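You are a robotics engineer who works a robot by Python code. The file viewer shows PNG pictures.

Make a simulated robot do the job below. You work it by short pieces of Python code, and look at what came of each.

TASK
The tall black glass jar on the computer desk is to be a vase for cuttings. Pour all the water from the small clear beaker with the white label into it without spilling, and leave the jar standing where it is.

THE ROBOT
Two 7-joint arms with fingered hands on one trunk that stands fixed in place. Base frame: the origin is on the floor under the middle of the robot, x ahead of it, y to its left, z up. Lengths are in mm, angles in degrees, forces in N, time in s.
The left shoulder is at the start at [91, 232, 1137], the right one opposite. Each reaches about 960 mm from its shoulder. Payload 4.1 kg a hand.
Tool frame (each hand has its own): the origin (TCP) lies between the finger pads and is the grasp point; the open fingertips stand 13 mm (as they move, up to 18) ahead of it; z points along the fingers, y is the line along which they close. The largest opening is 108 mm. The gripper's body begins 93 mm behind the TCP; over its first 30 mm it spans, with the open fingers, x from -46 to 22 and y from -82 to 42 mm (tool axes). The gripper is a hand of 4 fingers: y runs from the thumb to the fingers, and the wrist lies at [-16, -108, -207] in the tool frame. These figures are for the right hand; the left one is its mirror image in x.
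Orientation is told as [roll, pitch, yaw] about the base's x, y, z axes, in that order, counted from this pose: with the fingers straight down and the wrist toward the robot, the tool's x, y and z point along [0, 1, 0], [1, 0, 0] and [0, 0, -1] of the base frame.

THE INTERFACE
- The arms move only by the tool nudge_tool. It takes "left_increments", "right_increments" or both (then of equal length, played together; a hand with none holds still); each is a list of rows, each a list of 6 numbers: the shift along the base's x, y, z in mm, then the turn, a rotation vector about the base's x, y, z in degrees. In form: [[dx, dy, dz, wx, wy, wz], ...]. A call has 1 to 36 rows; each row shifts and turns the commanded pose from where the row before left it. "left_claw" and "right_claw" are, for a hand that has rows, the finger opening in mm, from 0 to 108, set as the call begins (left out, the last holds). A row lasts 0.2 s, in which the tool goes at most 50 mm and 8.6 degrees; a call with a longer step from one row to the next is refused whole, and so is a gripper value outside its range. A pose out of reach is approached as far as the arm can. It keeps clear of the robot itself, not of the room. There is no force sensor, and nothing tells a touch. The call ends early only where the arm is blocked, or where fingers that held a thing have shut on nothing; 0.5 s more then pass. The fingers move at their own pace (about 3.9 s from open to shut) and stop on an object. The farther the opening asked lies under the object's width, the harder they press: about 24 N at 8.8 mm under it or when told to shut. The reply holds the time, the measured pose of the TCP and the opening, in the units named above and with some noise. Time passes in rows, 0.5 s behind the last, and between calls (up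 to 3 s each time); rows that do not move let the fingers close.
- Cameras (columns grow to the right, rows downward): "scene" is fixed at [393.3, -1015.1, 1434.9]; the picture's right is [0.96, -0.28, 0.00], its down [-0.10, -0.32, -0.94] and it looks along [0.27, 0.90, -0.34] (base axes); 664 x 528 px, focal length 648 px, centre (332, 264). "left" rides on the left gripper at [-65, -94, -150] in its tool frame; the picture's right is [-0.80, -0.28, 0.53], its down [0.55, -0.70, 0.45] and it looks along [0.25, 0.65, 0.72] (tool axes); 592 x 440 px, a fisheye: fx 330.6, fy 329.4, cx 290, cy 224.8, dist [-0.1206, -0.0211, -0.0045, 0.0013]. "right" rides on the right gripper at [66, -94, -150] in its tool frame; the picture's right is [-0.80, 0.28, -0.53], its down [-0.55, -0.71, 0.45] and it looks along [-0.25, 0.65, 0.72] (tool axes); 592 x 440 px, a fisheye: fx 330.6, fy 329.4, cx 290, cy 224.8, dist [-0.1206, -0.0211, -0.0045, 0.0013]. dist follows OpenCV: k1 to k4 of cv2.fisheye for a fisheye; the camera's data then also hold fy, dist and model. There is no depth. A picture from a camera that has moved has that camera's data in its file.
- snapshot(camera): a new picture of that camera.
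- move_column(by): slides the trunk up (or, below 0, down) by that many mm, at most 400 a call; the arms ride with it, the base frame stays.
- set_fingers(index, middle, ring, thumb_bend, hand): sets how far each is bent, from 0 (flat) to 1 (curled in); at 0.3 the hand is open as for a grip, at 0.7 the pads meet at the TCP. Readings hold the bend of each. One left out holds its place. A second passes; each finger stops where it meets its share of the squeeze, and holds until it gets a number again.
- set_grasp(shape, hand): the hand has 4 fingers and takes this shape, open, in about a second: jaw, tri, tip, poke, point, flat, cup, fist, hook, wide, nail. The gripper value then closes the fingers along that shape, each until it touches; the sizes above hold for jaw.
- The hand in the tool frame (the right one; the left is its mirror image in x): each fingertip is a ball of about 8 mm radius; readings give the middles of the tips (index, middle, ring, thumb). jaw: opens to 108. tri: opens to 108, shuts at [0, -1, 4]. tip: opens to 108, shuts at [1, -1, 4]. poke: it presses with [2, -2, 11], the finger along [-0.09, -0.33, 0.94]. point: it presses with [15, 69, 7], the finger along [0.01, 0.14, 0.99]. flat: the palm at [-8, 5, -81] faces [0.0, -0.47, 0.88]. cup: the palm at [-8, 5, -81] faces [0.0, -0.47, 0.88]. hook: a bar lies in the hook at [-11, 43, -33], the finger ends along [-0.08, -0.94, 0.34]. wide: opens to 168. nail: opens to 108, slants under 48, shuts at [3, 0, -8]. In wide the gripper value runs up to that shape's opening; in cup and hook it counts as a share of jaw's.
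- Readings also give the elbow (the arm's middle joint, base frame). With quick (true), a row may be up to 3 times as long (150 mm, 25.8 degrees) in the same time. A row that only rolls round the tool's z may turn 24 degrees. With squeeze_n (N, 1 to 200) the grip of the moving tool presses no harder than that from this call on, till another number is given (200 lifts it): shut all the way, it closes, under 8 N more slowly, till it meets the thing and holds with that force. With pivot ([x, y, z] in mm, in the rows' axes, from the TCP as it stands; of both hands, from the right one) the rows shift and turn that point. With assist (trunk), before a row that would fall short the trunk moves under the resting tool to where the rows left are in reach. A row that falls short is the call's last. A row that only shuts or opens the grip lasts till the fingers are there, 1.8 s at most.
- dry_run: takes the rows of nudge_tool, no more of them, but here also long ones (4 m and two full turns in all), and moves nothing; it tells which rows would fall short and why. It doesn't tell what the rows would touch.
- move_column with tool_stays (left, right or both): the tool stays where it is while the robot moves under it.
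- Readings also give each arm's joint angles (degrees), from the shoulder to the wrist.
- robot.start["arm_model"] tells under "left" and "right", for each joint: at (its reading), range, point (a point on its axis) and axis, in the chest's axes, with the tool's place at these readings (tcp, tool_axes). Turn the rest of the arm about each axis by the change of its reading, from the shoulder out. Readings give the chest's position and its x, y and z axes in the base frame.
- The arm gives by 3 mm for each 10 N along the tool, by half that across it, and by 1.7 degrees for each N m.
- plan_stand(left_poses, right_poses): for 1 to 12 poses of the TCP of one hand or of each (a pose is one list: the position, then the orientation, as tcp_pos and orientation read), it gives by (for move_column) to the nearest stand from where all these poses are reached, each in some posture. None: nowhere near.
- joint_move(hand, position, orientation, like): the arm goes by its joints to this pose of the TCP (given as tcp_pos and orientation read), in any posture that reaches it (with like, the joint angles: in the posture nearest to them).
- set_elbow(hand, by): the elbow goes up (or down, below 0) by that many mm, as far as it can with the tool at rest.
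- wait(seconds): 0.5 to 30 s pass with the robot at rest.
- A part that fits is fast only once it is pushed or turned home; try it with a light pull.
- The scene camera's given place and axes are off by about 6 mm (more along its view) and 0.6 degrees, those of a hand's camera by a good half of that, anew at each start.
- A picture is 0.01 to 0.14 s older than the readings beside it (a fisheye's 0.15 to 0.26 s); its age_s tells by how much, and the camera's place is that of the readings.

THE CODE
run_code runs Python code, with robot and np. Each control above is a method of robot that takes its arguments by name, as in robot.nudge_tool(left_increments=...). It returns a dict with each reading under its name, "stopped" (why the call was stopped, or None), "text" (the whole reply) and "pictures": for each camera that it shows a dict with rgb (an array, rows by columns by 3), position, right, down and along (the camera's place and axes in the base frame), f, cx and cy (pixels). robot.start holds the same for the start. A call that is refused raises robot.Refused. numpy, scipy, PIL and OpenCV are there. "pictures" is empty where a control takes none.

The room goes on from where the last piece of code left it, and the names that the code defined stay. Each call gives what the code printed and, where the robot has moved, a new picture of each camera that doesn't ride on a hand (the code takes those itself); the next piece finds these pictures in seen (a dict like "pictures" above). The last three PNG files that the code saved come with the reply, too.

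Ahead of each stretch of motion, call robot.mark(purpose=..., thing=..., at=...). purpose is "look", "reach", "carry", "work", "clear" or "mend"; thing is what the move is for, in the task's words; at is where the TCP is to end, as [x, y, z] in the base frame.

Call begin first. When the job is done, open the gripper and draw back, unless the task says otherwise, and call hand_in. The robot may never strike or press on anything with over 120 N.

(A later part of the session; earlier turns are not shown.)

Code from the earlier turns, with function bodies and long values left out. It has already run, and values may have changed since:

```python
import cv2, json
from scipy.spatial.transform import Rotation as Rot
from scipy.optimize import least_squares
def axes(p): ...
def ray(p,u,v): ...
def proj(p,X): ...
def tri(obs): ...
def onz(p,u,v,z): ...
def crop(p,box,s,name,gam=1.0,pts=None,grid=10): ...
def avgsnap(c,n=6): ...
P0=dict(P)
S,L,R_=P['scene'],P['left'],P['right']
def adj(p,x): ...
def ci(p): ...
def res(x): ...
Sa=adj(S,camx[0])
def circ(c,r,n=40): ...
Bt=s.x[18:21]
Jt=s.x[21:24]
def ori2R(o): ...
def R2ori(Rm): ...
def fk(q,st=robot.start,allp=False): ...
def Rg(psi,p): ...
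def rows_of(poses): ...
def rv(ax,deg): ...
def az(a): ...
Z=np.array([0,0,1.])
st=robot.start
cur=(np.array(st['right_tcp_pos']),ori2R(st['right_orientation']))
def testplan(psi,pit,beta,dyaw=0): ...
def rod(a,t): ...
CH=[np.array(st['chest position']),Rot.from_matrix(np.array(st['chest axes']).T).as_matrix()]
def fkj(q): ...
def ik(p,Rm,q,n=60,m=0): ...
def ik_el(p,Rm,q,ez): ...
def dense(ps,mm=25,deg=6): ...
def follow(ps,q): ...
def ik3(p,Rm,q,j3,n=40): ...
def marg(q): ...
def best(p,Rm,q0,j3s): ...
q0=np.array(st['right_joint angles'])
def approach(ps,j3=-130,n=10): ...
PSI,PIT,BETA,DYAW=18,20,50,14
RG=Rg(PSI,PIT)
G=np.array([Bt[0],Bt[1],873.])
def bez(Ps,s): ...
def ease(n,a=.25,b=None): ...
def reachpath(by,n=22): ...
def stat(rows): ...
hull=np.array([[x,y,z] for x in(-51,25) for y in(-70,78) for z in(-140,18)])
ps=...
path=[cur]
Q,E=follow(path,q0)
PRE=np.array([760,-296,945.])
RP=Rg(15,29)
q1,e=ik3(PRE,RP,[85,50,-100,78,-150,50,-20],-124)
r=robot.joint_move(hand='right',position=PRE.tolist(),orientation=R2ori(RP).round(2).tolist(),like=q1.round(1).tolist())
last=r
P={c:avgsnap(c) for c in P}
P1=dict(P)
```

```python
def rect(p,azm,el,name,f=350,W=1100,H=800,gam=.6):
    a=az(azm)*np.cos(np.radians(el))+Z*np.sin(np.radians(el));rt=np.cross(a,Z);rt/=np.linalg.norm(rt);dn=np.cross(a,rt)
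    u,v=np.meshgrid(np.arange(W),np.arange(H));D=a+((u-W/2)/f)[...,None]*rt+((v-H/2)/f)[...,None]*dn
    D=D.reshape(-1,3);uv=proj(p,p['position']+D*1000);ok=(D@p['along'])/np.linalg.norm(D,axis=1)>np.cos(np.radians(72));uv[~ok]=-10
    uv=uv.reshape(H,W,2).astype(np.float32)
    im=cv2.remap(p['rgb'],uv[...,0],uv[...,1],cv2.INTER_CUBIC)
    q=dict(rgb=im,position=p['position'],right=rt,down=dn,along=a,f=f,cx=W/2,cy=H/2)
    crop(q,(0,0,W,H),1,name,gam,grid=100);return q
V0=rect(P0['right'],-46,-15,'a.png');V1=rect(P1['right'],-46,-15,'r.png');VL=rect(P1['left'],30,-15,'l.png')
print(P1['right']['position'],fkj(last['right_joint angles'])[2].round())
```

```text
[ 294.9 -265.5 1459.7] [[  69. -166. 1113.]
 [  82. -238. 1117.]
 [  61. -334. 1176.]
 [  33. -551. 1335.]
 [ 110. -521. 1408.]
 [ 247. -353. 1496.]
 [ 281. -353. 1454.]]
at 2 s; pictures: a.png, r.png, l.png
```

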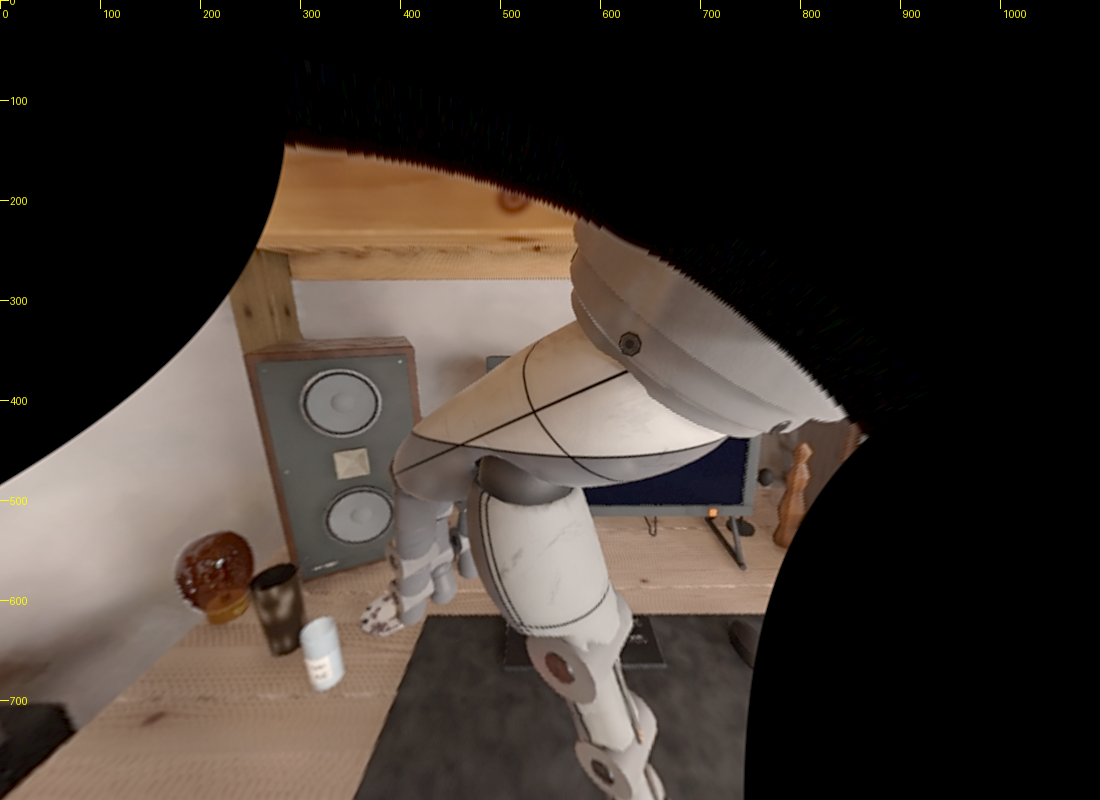

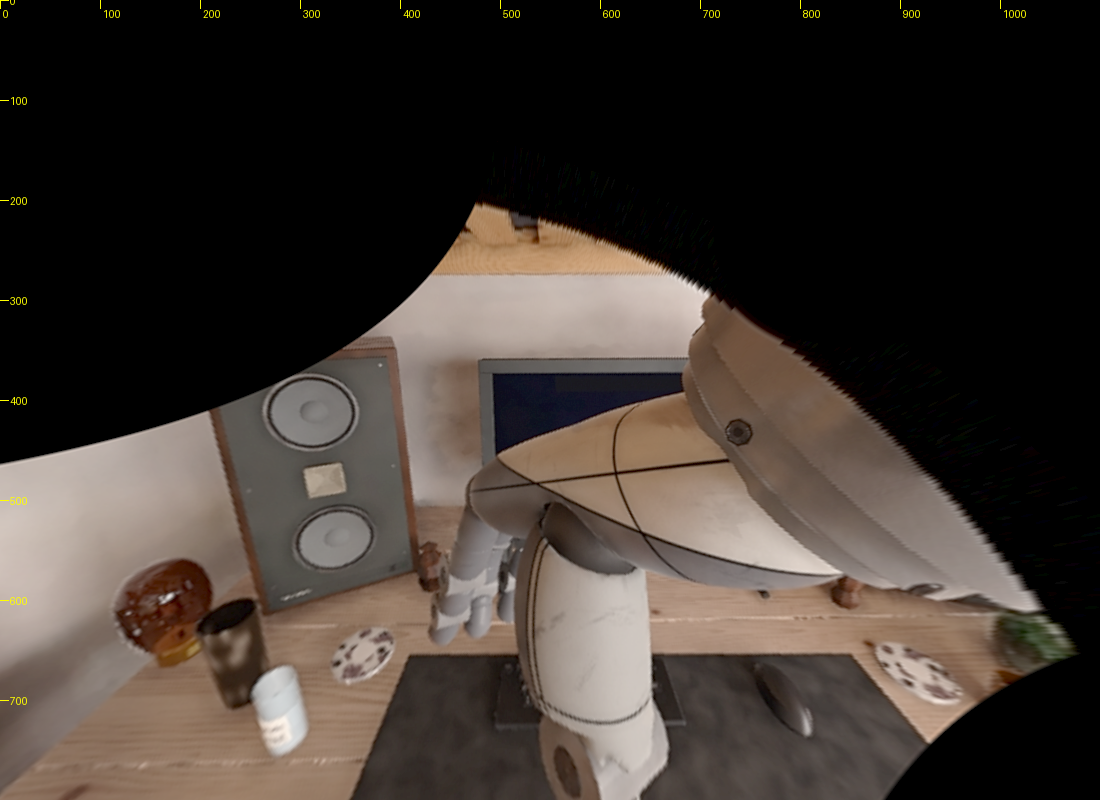

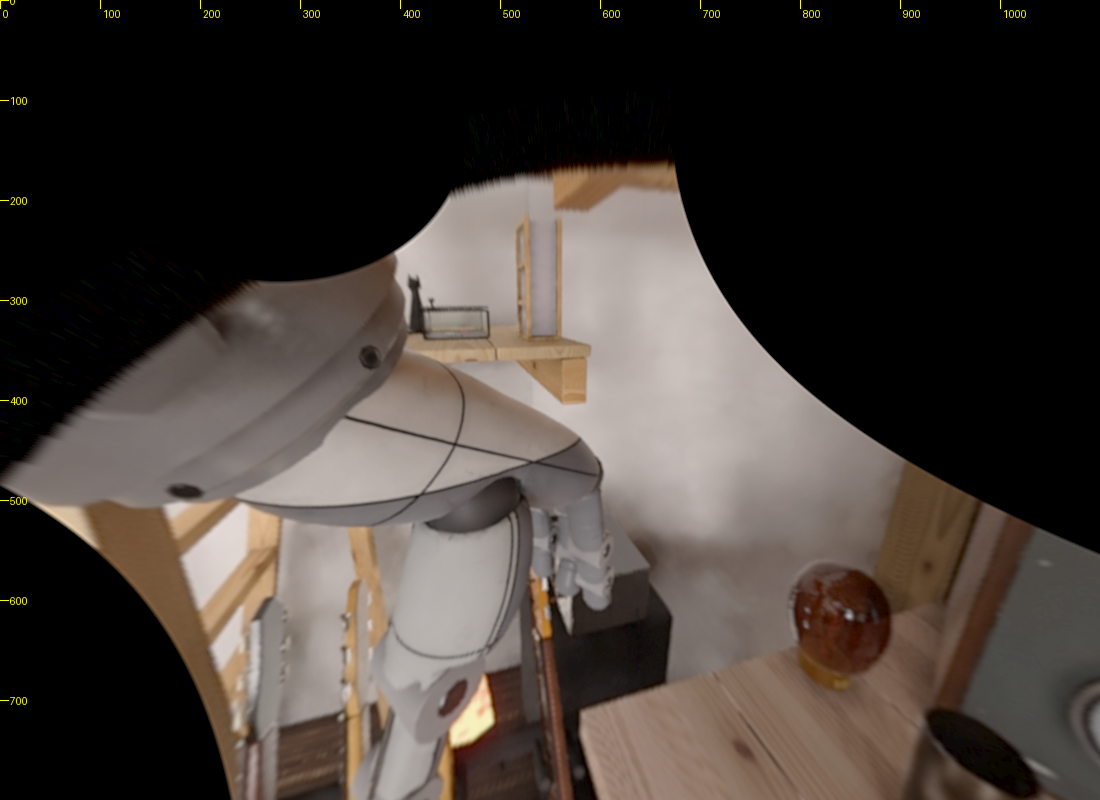

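```python
nn=az(-46);tt=az(44)
for v in [230,248]:
    o,d=ray(V0,500,v)
    print(v,[(z,round((o+d*(z-o[2])/d[2])@nn)) for z in(1490,1500,1510,1520)])
def state(r): return np.array(r['right_tcp_pos']),ori2R(r['right_orientation'])
def beamgap(q):
    a,b,pp,J=fkj(q);pts=[pp[3]+(pp[5]-pp[3])*s for s in np.linspace(0,1,8)]+[pp[4],pp[6],a+b@[66,-94,-150]]
    pts=np.array(pts);return np.hypot(np.maximum(0,468-pts@nn),np.maximum(0,1495-pts[:,2])).min()
qc=np.array(last['right_joint angles']);c=state(last);print('now',beamgap(qc),'start',beamgap(q0))
end=c[0]+[15,22,-125]
path=[(bez([c[0],c[0]-25*nn+[0,0,-25],end+[-15,5,50],end],s),c[1]) for s in ease(8)]
Q,E=follow(path,qc);print(Q[-1].round(),[round(beamgap(q)) for q in Q])
print(robot.dry_run(right_increments=rows_of(path))['text'])
for s_ in np.linspace(0,1,13):
    q=Q[-1]+(q1-Q[-1])*s_;a,b,pp,J=fkj(q);print(a.round(),(a+hull@b.T)[:,2].min().round(),round(beamgap(q)),pp[3].round(),round(pp[3]@nn),round(pp[3]@tt))
print([ (round(onz(P1['right'],u,v,810)@nn),round(onz(P1['right'],u,v,810)@tt)) for u,v in[(295,439),(80,152),(467,405),(500,435)]])
```

```text
230 [(1490, 412), (1500, 464), (1510, 516), (1520, 568)]
248 [(1490, 445), (1500, 512), (1510, 580), (1520, 647)]
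now 42.820179577835574 start 84.15394167954932
[  45.  110.   -0.  126.  -75.   84. -110.] [41, 44, 53, 65, 78, 94, 112, 127, 132]
every row is in reach
right fingertips at the last pose, as now bent (base frame): [[449.0, -313.0, 1172.0], [444.0, -330.0, 1167.0], [438.0, -348.0, 1166.0], [328.0, -289.0, 1170.0]]
[ 388. -300. 1174.] 1144.0 132 [  95. -593. 1265.] 492 -344
[ 432. -306. 1156.] 1116.0 147 [ 121. -599. 1244.] 515 -329
[ 474. -308. 1132.] 1083.0 173 [ 150. -601. 1227.] 536 -310
[ 515. -305. 1104.] 1048.0 203 [ 181. -598. 1214.] 556 -285
[ 553. -299. 1073.] 1011.0 236 [ 213. -591. 1204.] 573 -257
[ 587. -289. 1040.] 976.0 270 [ 245. -579. 1200.] 587 -226
[ 617. -280. 1008.] 942.0 282 [ 277. -563. 1200.] 597 -192
[ 644. -271.  978.] 912.0 290 [ 306. -543. 1204.] 604 -157
[ 668. -267.  953.] 888.0 283 [ 333. -521. 1212.] 606 -122
[ 691. -267.  935.] 872.0 270 [ 357. -495. 1225.] 604 -87
[ 714. -272.  927.] 865.0 254 [ 376. -468. 1241.] 598 -54
[ 736. -282.  929.] 871.0 236 [ 391. -438. 1259.] 587 -23
[ 760. -296.  945.] 892.0 215 [ 401. -407. 1280.] 572 6
[(531, -163), (524, 780), (924, -555), (943, -958)]
at 2 s; pictures: scene
```

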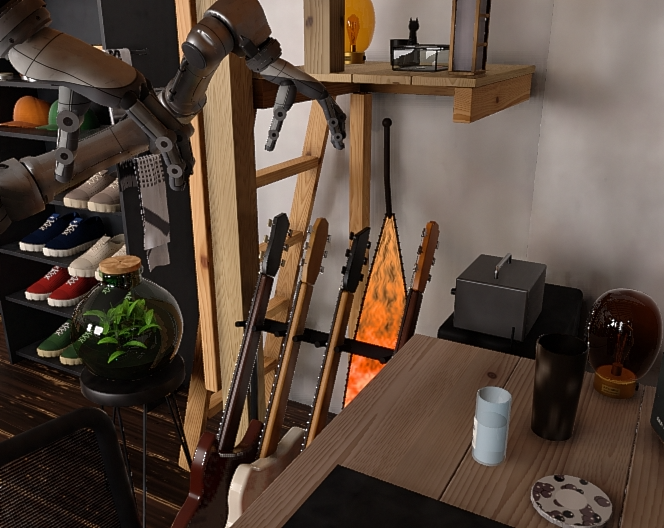

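```python
path=[(bez([c[0],c[0]-30*nn+[0,0,-15],end+[-15,5,50],end],s),c[1]) for s in ease(10)]
robot.mark(purpose='mend',thing='small clear beaker with the white label',at=[float(v) for v in end.round()])
r=robot.nudge_tool(right_increments=rows_of(path));last=r
def show(r):
    for k in ['stopped','t','right_tcp_pos','right_orientation','right_width','right_bend','right_fingertips','right_joint angles','right_elbow','chest position','chest axes','left_tcp_pos']:print(k,r.get(k))
    print([l for l in r['text'].split('\n') if l.split(':')[0] not in robot.start])
show(r);print(beamgap(np.array(r['right_joint angles'])))
qc=np.array(r['right_joint angles'])
for s_ in np.linspace(0,1,9):
    q=qc+(q1-qc)*s_;a,b,pp,J=fkj(q);print(a.round(),(a+hull@b.T)[:,2].min().round(),round(beamgap(q)),pp[3].round())
```

```text
stopped None
t 4.5
right_tcp_pos [391.0, -302.6, 1171.3]
right_orientation [14.2, 0.0, -18.6]
right_width 107.8
right_bend [0.3, 0.3, 0.3, 0.3]
right_fingertips [[9.0, 60.7, 4.3], [-9.6, 61.6, 4.2], [-27.4, 61.7, -0.1], [-6.8, -60.7, 2.5]]
right_joint angles [40.0, 106.7, 7.3, 126.3, -76.2, 88.0, -108.9]
right_elbow [107.9, -596.6, 1251.5]
chest position [4.2, -1.8, 1111.7]
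chest axes [[1.0, 0.0, -0.0035], [0.0, 1.0, 0.0013], [0.0035, -0.0013, 1.0]]
left_tcp_pos [669.4, 82.2, 1242.8]
["right joints allow a turn about the tool's z of: [330.0, -70.0]"]
133.85002384420005
[ 386. -301. 1174.] 1144.0 134 [ 107. -598. 1251.]
[ 452. -307. 1145.] 1100.0 160 [ 145. -603. 1221.]
[ 515. -302. 1105.] 1048.0 203 [ 190. -599. 1200.]
[ 571. -288. 1058.] 994.0 253 [ 237. -585. 1189.]
[ 619. -272. 1009.] 942.0 290 [ 283. -561. 1189.]
[ 657. -259.  965.] 898.0 296 [ 325. -530. 1199.]
[ 692. -258.  934.] 870.0 277 [ 361. -493. 1218.]
[ 725. -271.  925.] 865.0 249 [ 386. -452. 1246.]
[ 760. -296.  945.] 892.0 215 [ 401. -407. 1280.]
at 5 s; pictures: scene
```

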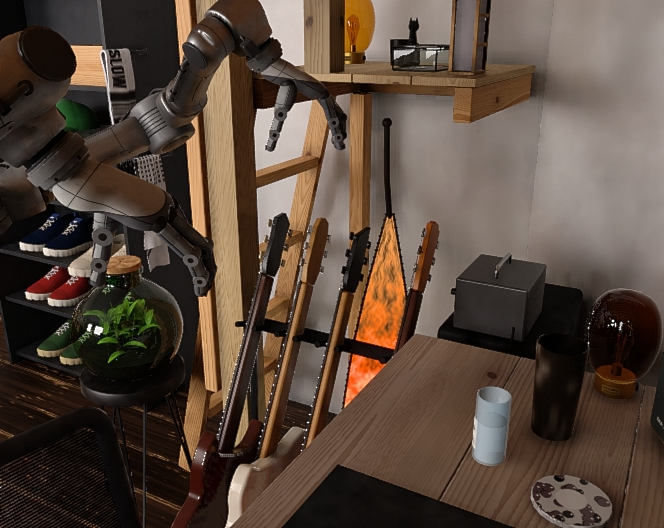

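```python
robot.mark(purpose='reach',thing='small clear beaker with the white label',at=[float(v) for v in G.round()])
r=robot.joint_move(hand='right',position=PRE.tolist(),orientation=R2ori(RP).round(2).tolist(),like=q1.round(1).tolist())
show(r);last=r
P={c:avgsnap(c) for c in P};P2=dict(P)
crop(P['right'],(0,0,592,440),2,'r.png',0.7,grid=40,pts=proj(P['right'],np.vstack([circ(Bt,25),circ([*Bt[:2],810],25),circ(Jt,38),circ([*Jt[:2],810],32)])))
crop(P['left'],(0,0,592,440),2,'l.png',0.7,grid=40)
```

```text
stopped None
t 8.8
right_tcp_pos [759.6, -296.6, 943.6]
right_orientation [60.9, 0.2, -75.1]
right_width 107.9
right_bend [0.3, 0.3, 0.3, 0.3]
right_fingertips [[9.0, 60.7, 4.3], [-9.6, 61.6, 4.2], [-27.4, 61.7, -0.1], [-6.8, -60.7, 2.5]]
right_joint angles [106.5, 56.1, -121.0, 103.8, -147.7, 69.1, 14.4]
right_elbow [394.6, -417.1, 1277.0]
chest position [4.4, -1.1, 1113.0]
chest axes [[1.0, 0.0, -0.0047], [0.0, 1.0, 0.0006], [0.0047, -0.0006, 1.0]]
left_tcp_pos [669.1, 82.7, 1242.9]
[]
at 9 s; pictures: scene, r.png, l.png
```

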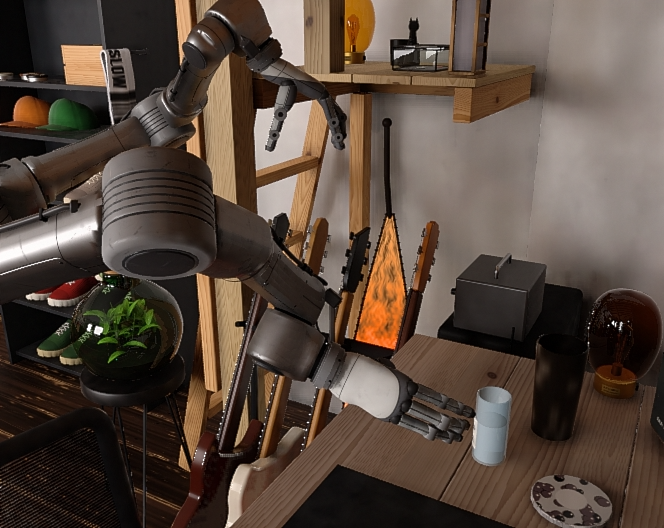

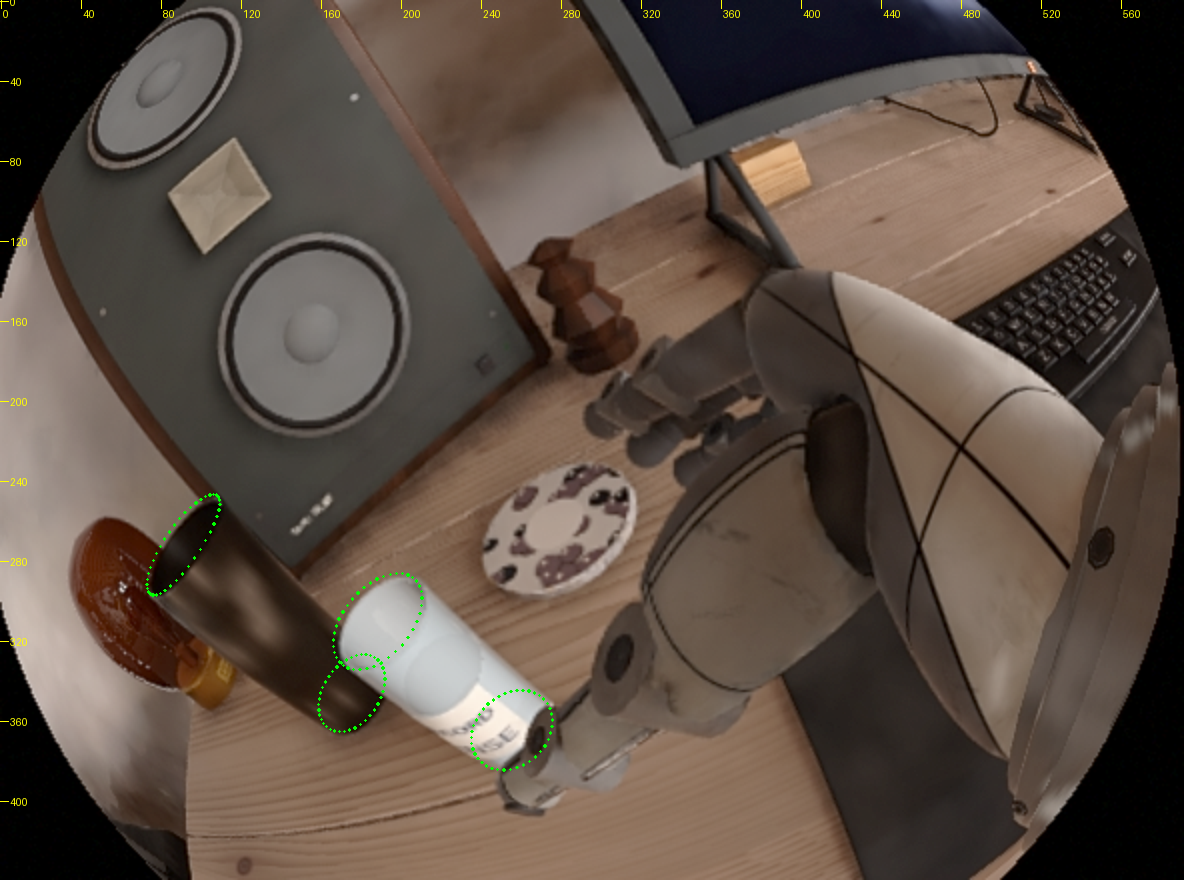

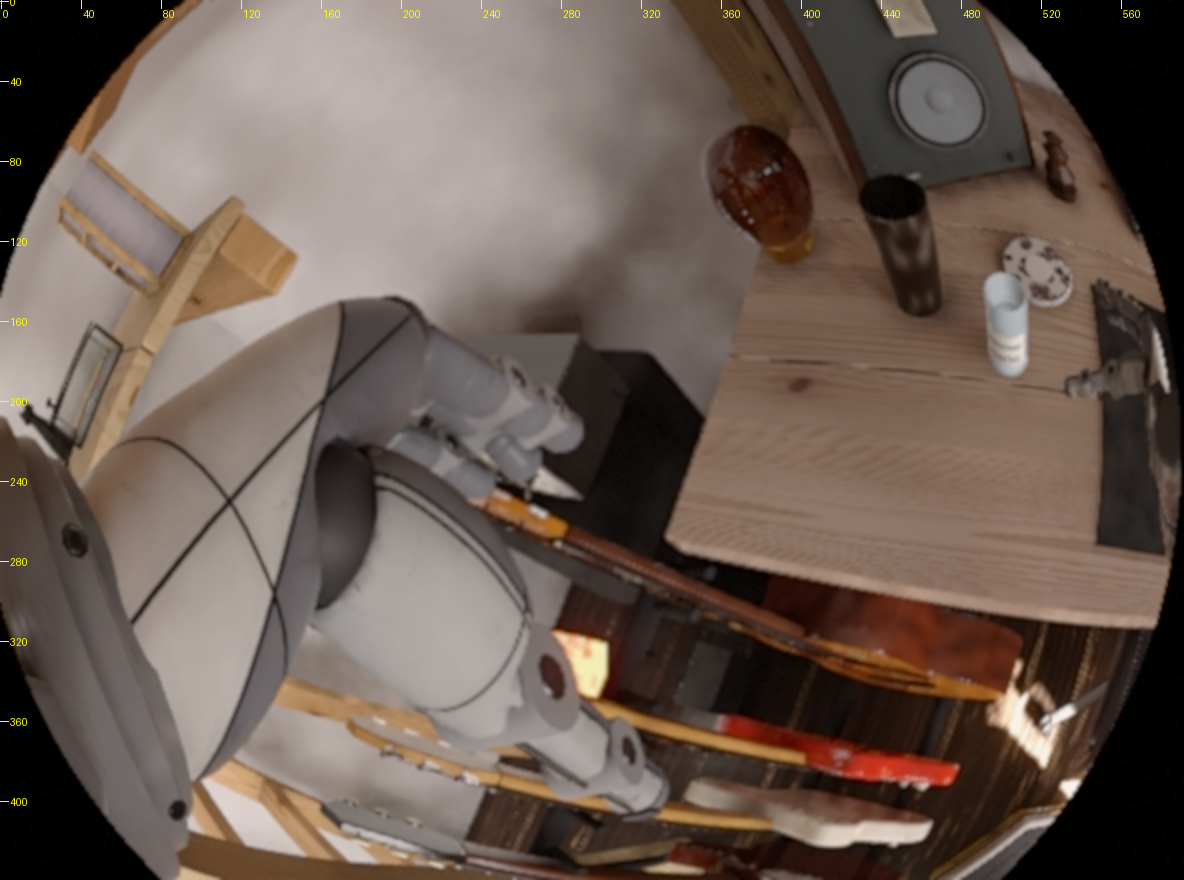

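```python
CH[0]=np.array(last['chest position']);CH[1]=Rot.from_matrix(np.array(last['chest axes']).T).as_matrix()
qc=np.array(last['right_joint angles']);a,b,pp,J=fkj(qc);a6=J[3:,5]/200;print(a,pp[5],a6)
c=state(last);W=c[0]+c[1]@[-16,-108,-207];print(W)
def circ3(c,ax,r,n=40):
    ax=np.array(ax,float);ax/=np.linalg.norm(ax);u=np.cross(ax,[.3,.5,.81]);u/=np.linalg.norm(u);v=np.cross(ax,u);t=np.linspace(0,2*np.pi,n,endpoint=False)
    return c+r*(np.outer(np.cos(t),u)+np.outer(np.sin(t),v))
dn=a6*-np.sign(a6[2])
tips=c[0]+np.array(last['right_fingertips'])@c[1].T
crop(P['scene'],(220,260,500,470),4,'a.png',0.6,proj(Sa,np.vstack([W,circ3(W+70*dn,dn,45),tips])),grid=20)
crop(P['right'],(60,230,290,400),5,'r.png',0.7,grid=20)
```

```text
[ 755.93222515 -296.13444224  947.25628413] [ 545.66363637 -239.57879676 1033.26882549] [-0.52930732 -0.34318241 -0.77592499]
[ 549.59864894 -241.03312401 1030.66753038]
at 9 s; pictures: a.png, r.png
```

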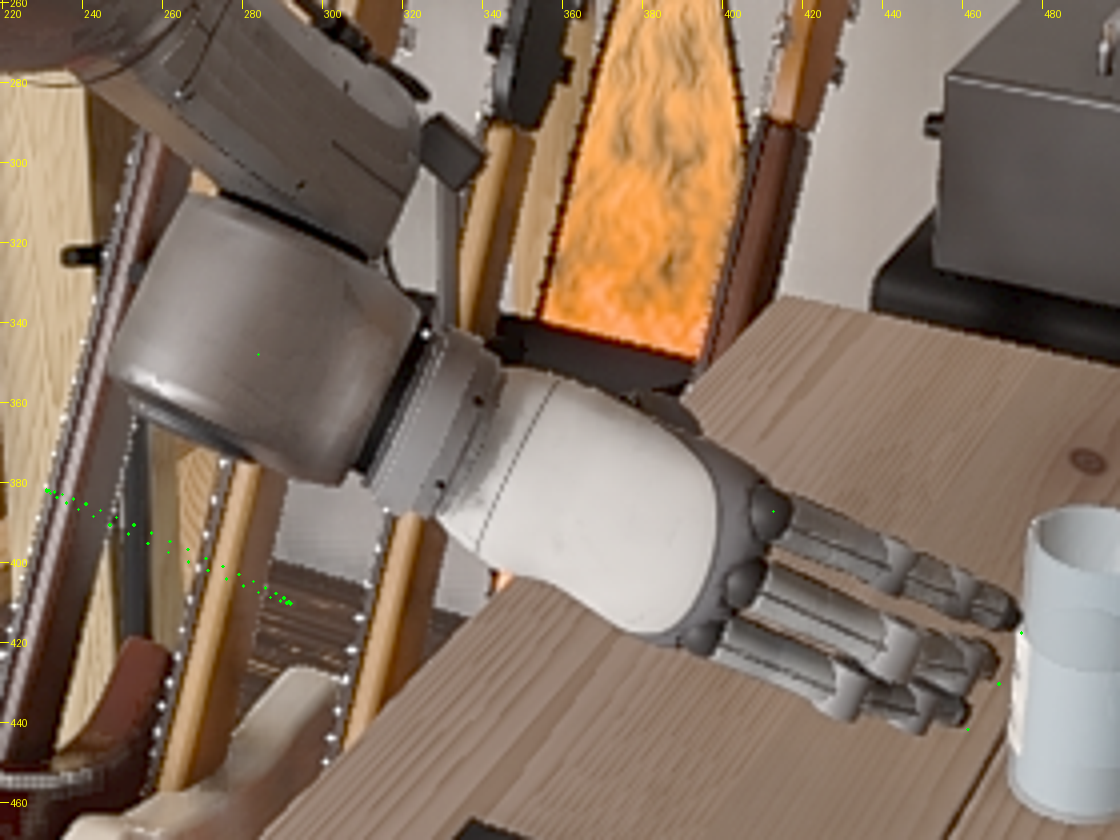

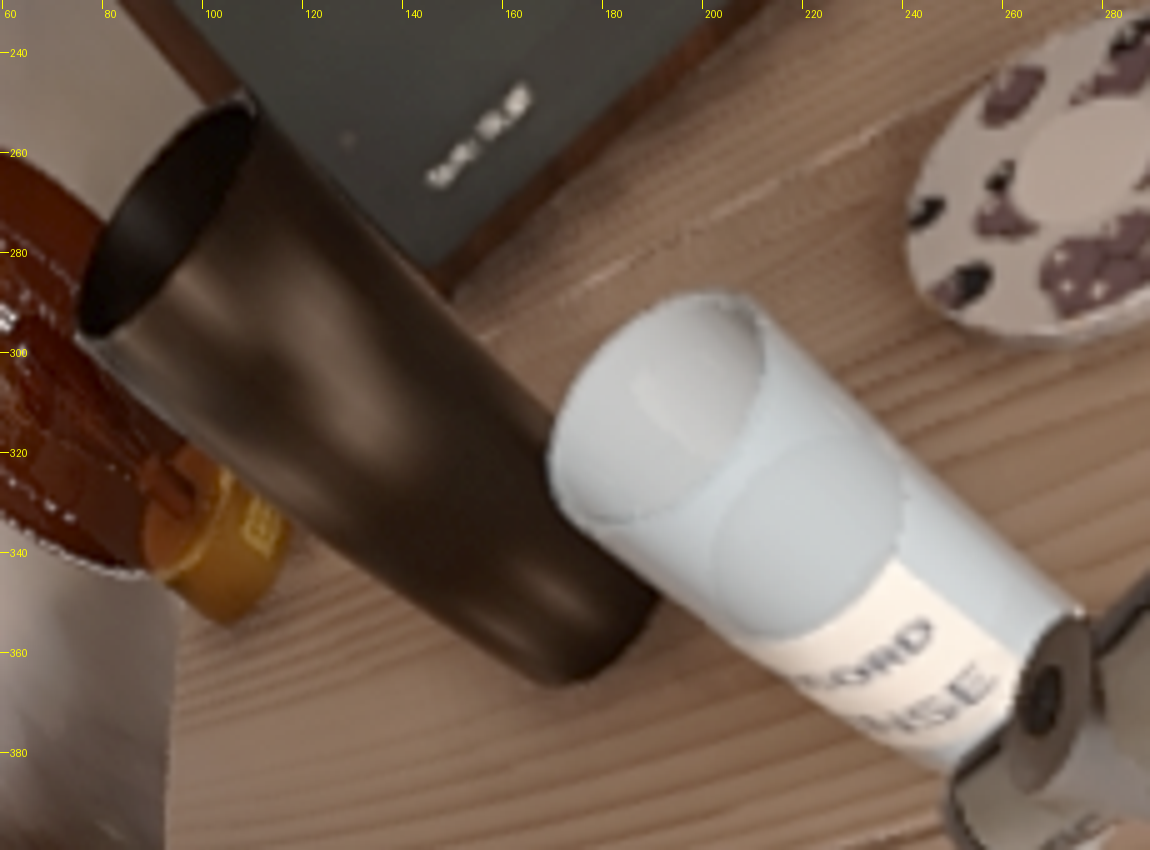

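```python
crop(P['right'],(230,160,400,420),4,'r.png',0.6,proj(P['right'],tips),grid=20)
crop(P['left'],(480,120,592,220),9,'l.png',0.5,proj(P['left'],tips))
crop(P1['right'],(130,90,310,280),6,'a.png',0.6)
print(proj(S,tips),proj(Sa,tips))
```

```text
[[471.98827463 418.66574158]
 [466.42192726 431.4208958 ]
 [458.73050945 442.88303686]
 [409.98686001 388.50459781]] [[474.83151318 417.76829519]
 [469.22890294 430.49447765]
 [461.50495226 441.92069805]
 [412.85549901 387.41336416]]
at 9 s; pictures: r.png, l.png, a.png
```

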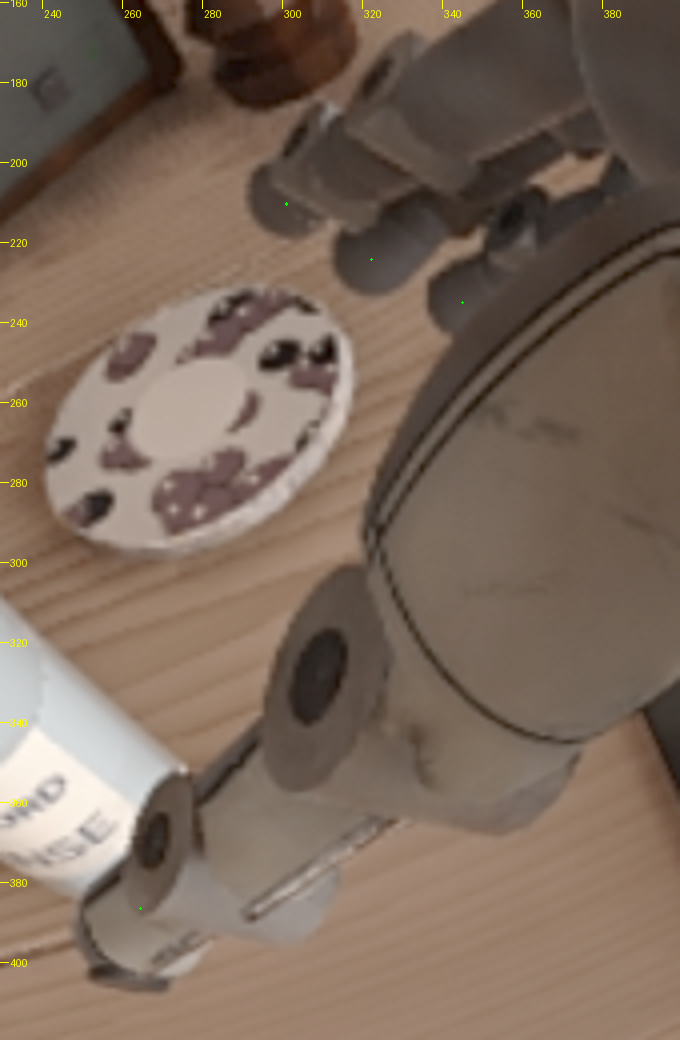

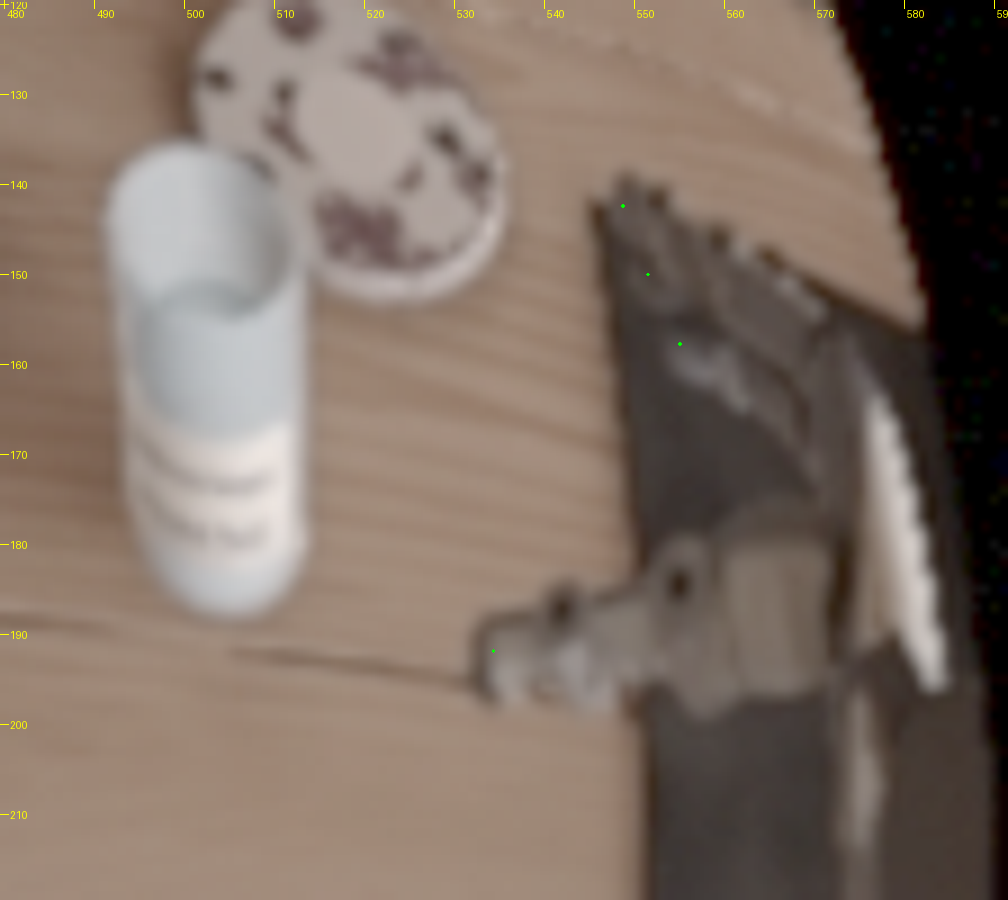

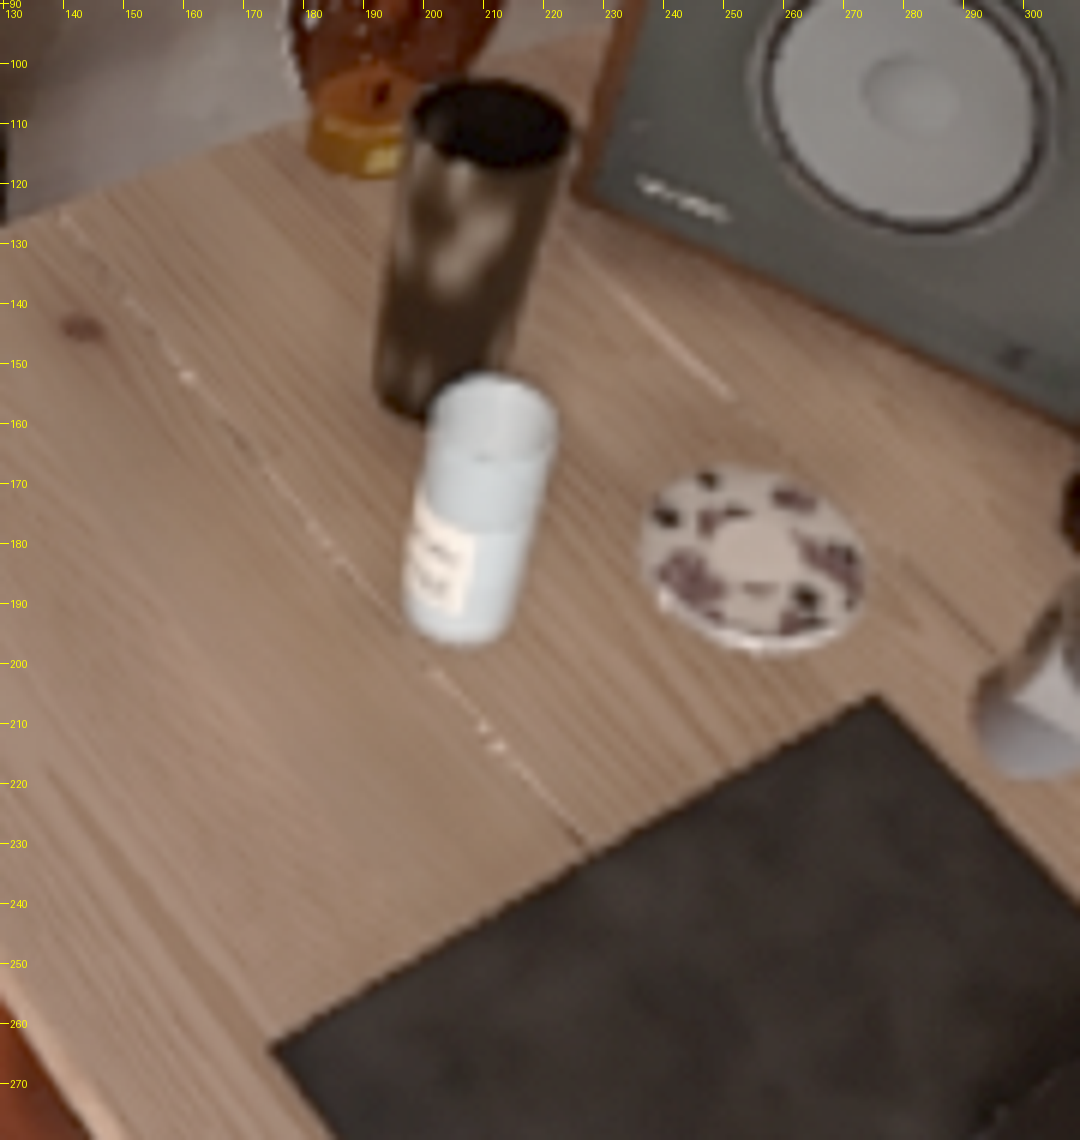

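```python
views={'S':(S,0),'L':(L,1),'L2':(P2['left'],1),'R0':(R_,2),'R1':(P1['right'],2),'R2':(P2['right'],2)}
OB={'btop':{'S':(494,394.3),'L':(501.6,145.7),'R0':(267.8,159),'R1':(211.5,158.8),'R2':(191,311)},
'jtop':{'S':(562.4,344.2),'L':(445.4,98.3),'R0':(282.6,116.4),'R1':(211.2,110),'R2':(92.8,273)},
'knot':{'S':(491.5,375),'L':(399.3,192.7),'R0':(207.2,118.2),'R1':(143.3,144),'R2':(122,432.5)},
'coaster':{'S':(571,499.5),'L':(518.3,133.3),'L2':(518,132.8),'R0':(293,194.8),'R1':(255.3,181.3),'R2':(276.7,261.3)},
'mat':{'S':(338,464.5),'L':(547.5,272),'R0':(200,235.5),'R1':(174,264)},
'mat2':{'L':(545.2,142.5),'L2':(545,141.6),'R0':(304,223.5),'R1':(275.3,205)},
'spk':{'L':(457,88),'R0':(301.5,139.3),'R1':(243.3,122.6),'R2':(155.5,256.6)},
'woofer':{'L':(469,50),'R0':(342,138),'R1':(281,105.5),'R2':(155.5,166.5)}}
KN=[(tips[0],'S',(468.5,412.5),1.5),(tips[1],'S',(463.5,425),1.5),(tips[2],'S',(456.5,437),1.5),(W,'S',(285,344),2),(tips[0],'R2',(301,209.5),1.5),(tips[1],'R2',(322,224),1.5),(tips[3],'L2',(535.5,192.7),1.5),(tips[2],'L2',(556.5,159),1.5)]
def adjc(p,x,y=np.zeros(6)):
    A=axes(p);return adj(p,np.r_[A.T@x[:3],A.T@x[3:]]+y)
def BA():
    vk=list(views);ok=list(OB);nv=len(vk)
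    def cams_(x): return {k:adjc(views[k][0],x[6*views[k][1]:6*views[k][1]+6],x[18+6*i:24+6*i]) for i,k in enumerate(vk)}
    def res(x):
        cs=cams_(x);r=[];o=18+6*nv
        for j,k in enumerate(ok):
            for v,uv in OB[k].items(): r+=list((proj(cs[v],x[o+3*j:o+3*j+3])[0]-uv)/.6)
        for X,v,uv,sg in KN: r+=list((proj(cs[v],X)[0]-uv)/sg)
        r+=list(x[:18]/np.array([4,4,7]+[.4]*3+([2.2,2.2,4]+[.25]*3)*2));r+=list(x[18:o]/np.array(([1]*3+[.1]*3)*nv))
        return r
    x0=np.r_[np.zeros(18+6*nv),np.concatenate([tri([(views[v][0],*uv) for v,uv in OB[k].items()])[0] for k in ok])]
    s=least_squares(res,x0);print(s.cost,s.x[:18].round(2).reshape(3,6))
    X={k:s.x[18+6*nv+3*j:21+6*nv+3*j] for j,k in enumerate(ok)}
    for k in X:print(k,X[k].round(1))
    return s.x[:18].reshape(3,6),cams_(s.x),X
camx,CS,X=BA();Bt=X['btop'];Jt=X['jtop'];Sa=CS['S'];ZD=X['knot'][2]
model=np.vstack([circ(Bt,25),circ([*Bt[:2],ZD],25),circ(Jt,37),circ([*Jt[:2],ZD],32)])
crop(P['right'],(60,230,290,400),5,'r.png',0.7,proj(CS['R2'],model),grid=20)
crop(S,(455,320,605,480),7,'a.png',0.6,proj(Sa,model))
cur=state(last)
for args in [(18,20,50,14),(18,20,53,12),(18,17,50,14),(18,20,58,12),(18,20,45,20)]:
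    ps=testplan(*args)
    print(args,robot.dry_run(right_increments=rows_of([cur]+ps[2:]+ps[-2:0:-1]))['text'].split('\n')[0])
```

```text
36.46224368505604 [[  0.84   0.57 -10.85  -0.32  -0.07  -0.13]
 [  0.3   -1.51   2.1   -0.21  -0.06  -0.05]
 [ -0.24   1.46   1.2    0.14   0.03   0.14]]
btop [ 872.7 -265.8  911. ]
jtop [1009.5 -232.4  960.8]
knot [1004.3  -42.1  801.1]
coaster [ 930.3 -399.1  807.6]
mat [ 635.9 -224.7  802.5]
mat2 [ 861.4 -460.6  802.2]
spk [1113.  -332.   862.3]
woofer [1099.2 -421.2  967.5]
(18, 20, 50, 14) every row is in reach
(18, 20, 53, 12) every row is in reach
(18, 17, 50, 14) every row is in reach
(18, 20, 58, 12) every row is in reach
(18, 20, 45, 20) every row is in reach
at 9 s; pictures: scene, r.png, a.png
```

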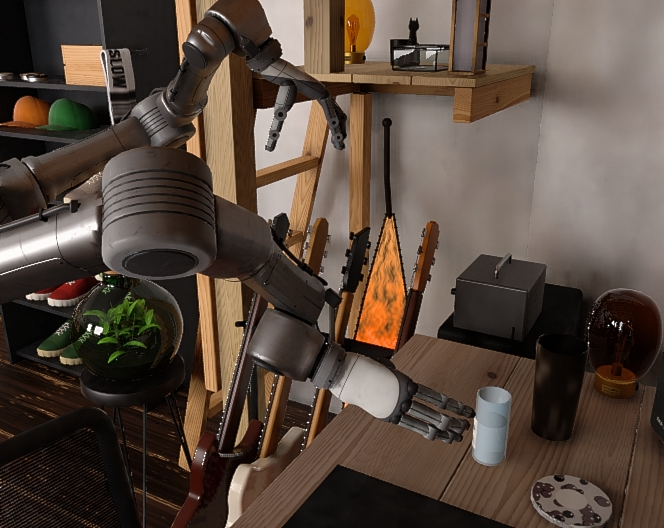

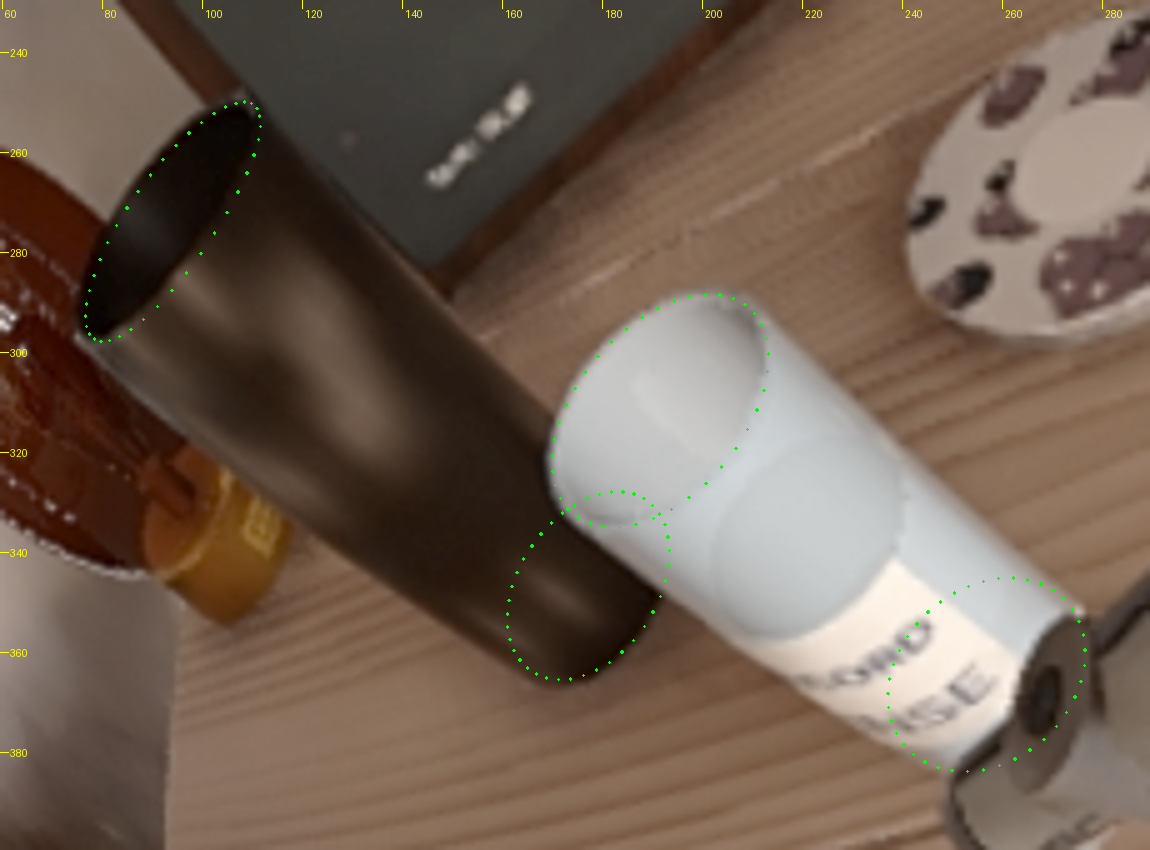

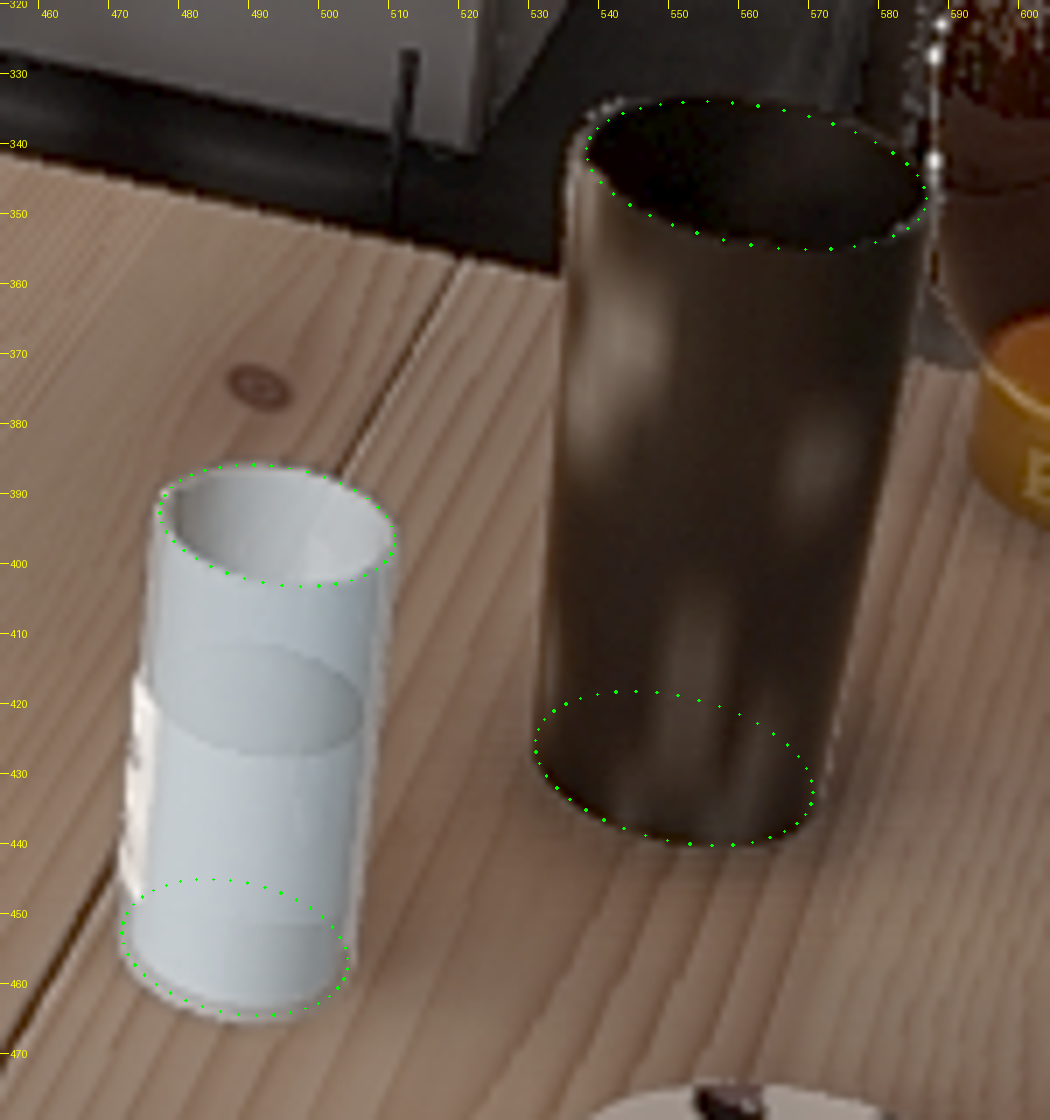

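```python
del OB['spk']['L']
camx,CS,X=BA();Bt=X['btop'];Jt=X['jtop'];Sa=CS['S'];ZD=X['knot'][2]
RG=Rg(18,19);G=np.array([Bt[0],Bt[1],ZD+61])
def slerp(a,b,s): return Rot.from_rotvec(Rot.from_matrix(b@a.T).as_rotvec()*s).as_matrix()@a
cmd=(PRE.copy(),RP.copy())
path=[(bez([cmd[0],cmd[0]+[35,8,-35],G-45*RG[:,2],G],s),slerp(cmd[1],RG,s)) for s in ease(11,.25,.45)]
d=robot.dry_run(right_increments=rows_of(path));print(d['text'],stat(rows_of(path)))
if d['text'].startswith('every'):
    robot.mark(purpose='reach',thing='small clear beaker with the white label',at=[float(v) for v in G.round()])
    r=robot.nudge_tool(right_increments=rows_of(path),right_claw=85);last=r;cmd=path[-1];show(r)
    P={c:avgsnap(c) for c in P};P3=dict(P)
    model=np.vstack([circ(Bt,25.5),circ([*Bt[:2],ZD],25.5),circ(Jt,37),circ([*Jt[:2],ZD],32)])
    crop(P['right'],(0,100,450,440),2,'r.png',0.7,proj(adjc(P['right'],camx[2]),model),grid=40)
    crop(P['left'],(460,90,592,230),7,'l.png',0.6)
```

```text
20.526182872376758 [[  1.     0.43 -10.04  -0.34  -0.07  -0.1 ]
 [  0.27  -0.93   2.64  -0.07   0.04  -0.01]
 [ -0.48   1.     1.93   0.09   0.08   0.1 ]]
btop [ 872.3 -266.2  911.2]
jtop [1009.  -233.   960.7]
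knot [1003.4  -43.4  801.5]
coaster [ 929.8 -399.3  807.8]
mat [ 635.7 -225.4  803. ]
mat2 [ 859.9 -460.6  804.1]
spk [1131.6 -334.5  851.2]
woofer [1099.6 -421.8  966.8]
every row is in reach
right fingertips at the last pose, as now bent (base frame): [[898.0, -322.0, 870.0], [892.0, -325.0, 852.0], [883.0, -328.0, 836.0], [853.0, -208.0, 855.0]] (11, np.float64(20.7), np.float64(1.5))
stopped None
t 11.3
right_tcp_pos [872.3, -266.1, 861.2]
right_orientation [70.9, 0.0, -72.2]
right_width 86.3
right_bend [0.38, 0.39, 0.38, 0.38]
right_fingertips [[8.8, 50.6, 5.0], [-9.3, 50.4, 4.3], [-27.2, 50.8, 0.3], [-6.2, -49.4, 2.8]]
right_joint angles [90.8, 40.7, -116.4, 76.1, -162.3, 60.8, 23.6]
right_elbow [453.9, -355.8, 1162.8]
chest position [4.8, -0.8, 1112.9]
chest axes [[1.0, 0.0, -0.0052], [0.0, 1.0, 0.0003], [0.0052, -0.0003, 1.0]]
left_tcp_pos [670.2, 83.1, 1243.1]
["right joints allow a turn about the tool's z of: [320.0, -20.0]"]
at 11 s; pictures: scene, r.png, l.png
```

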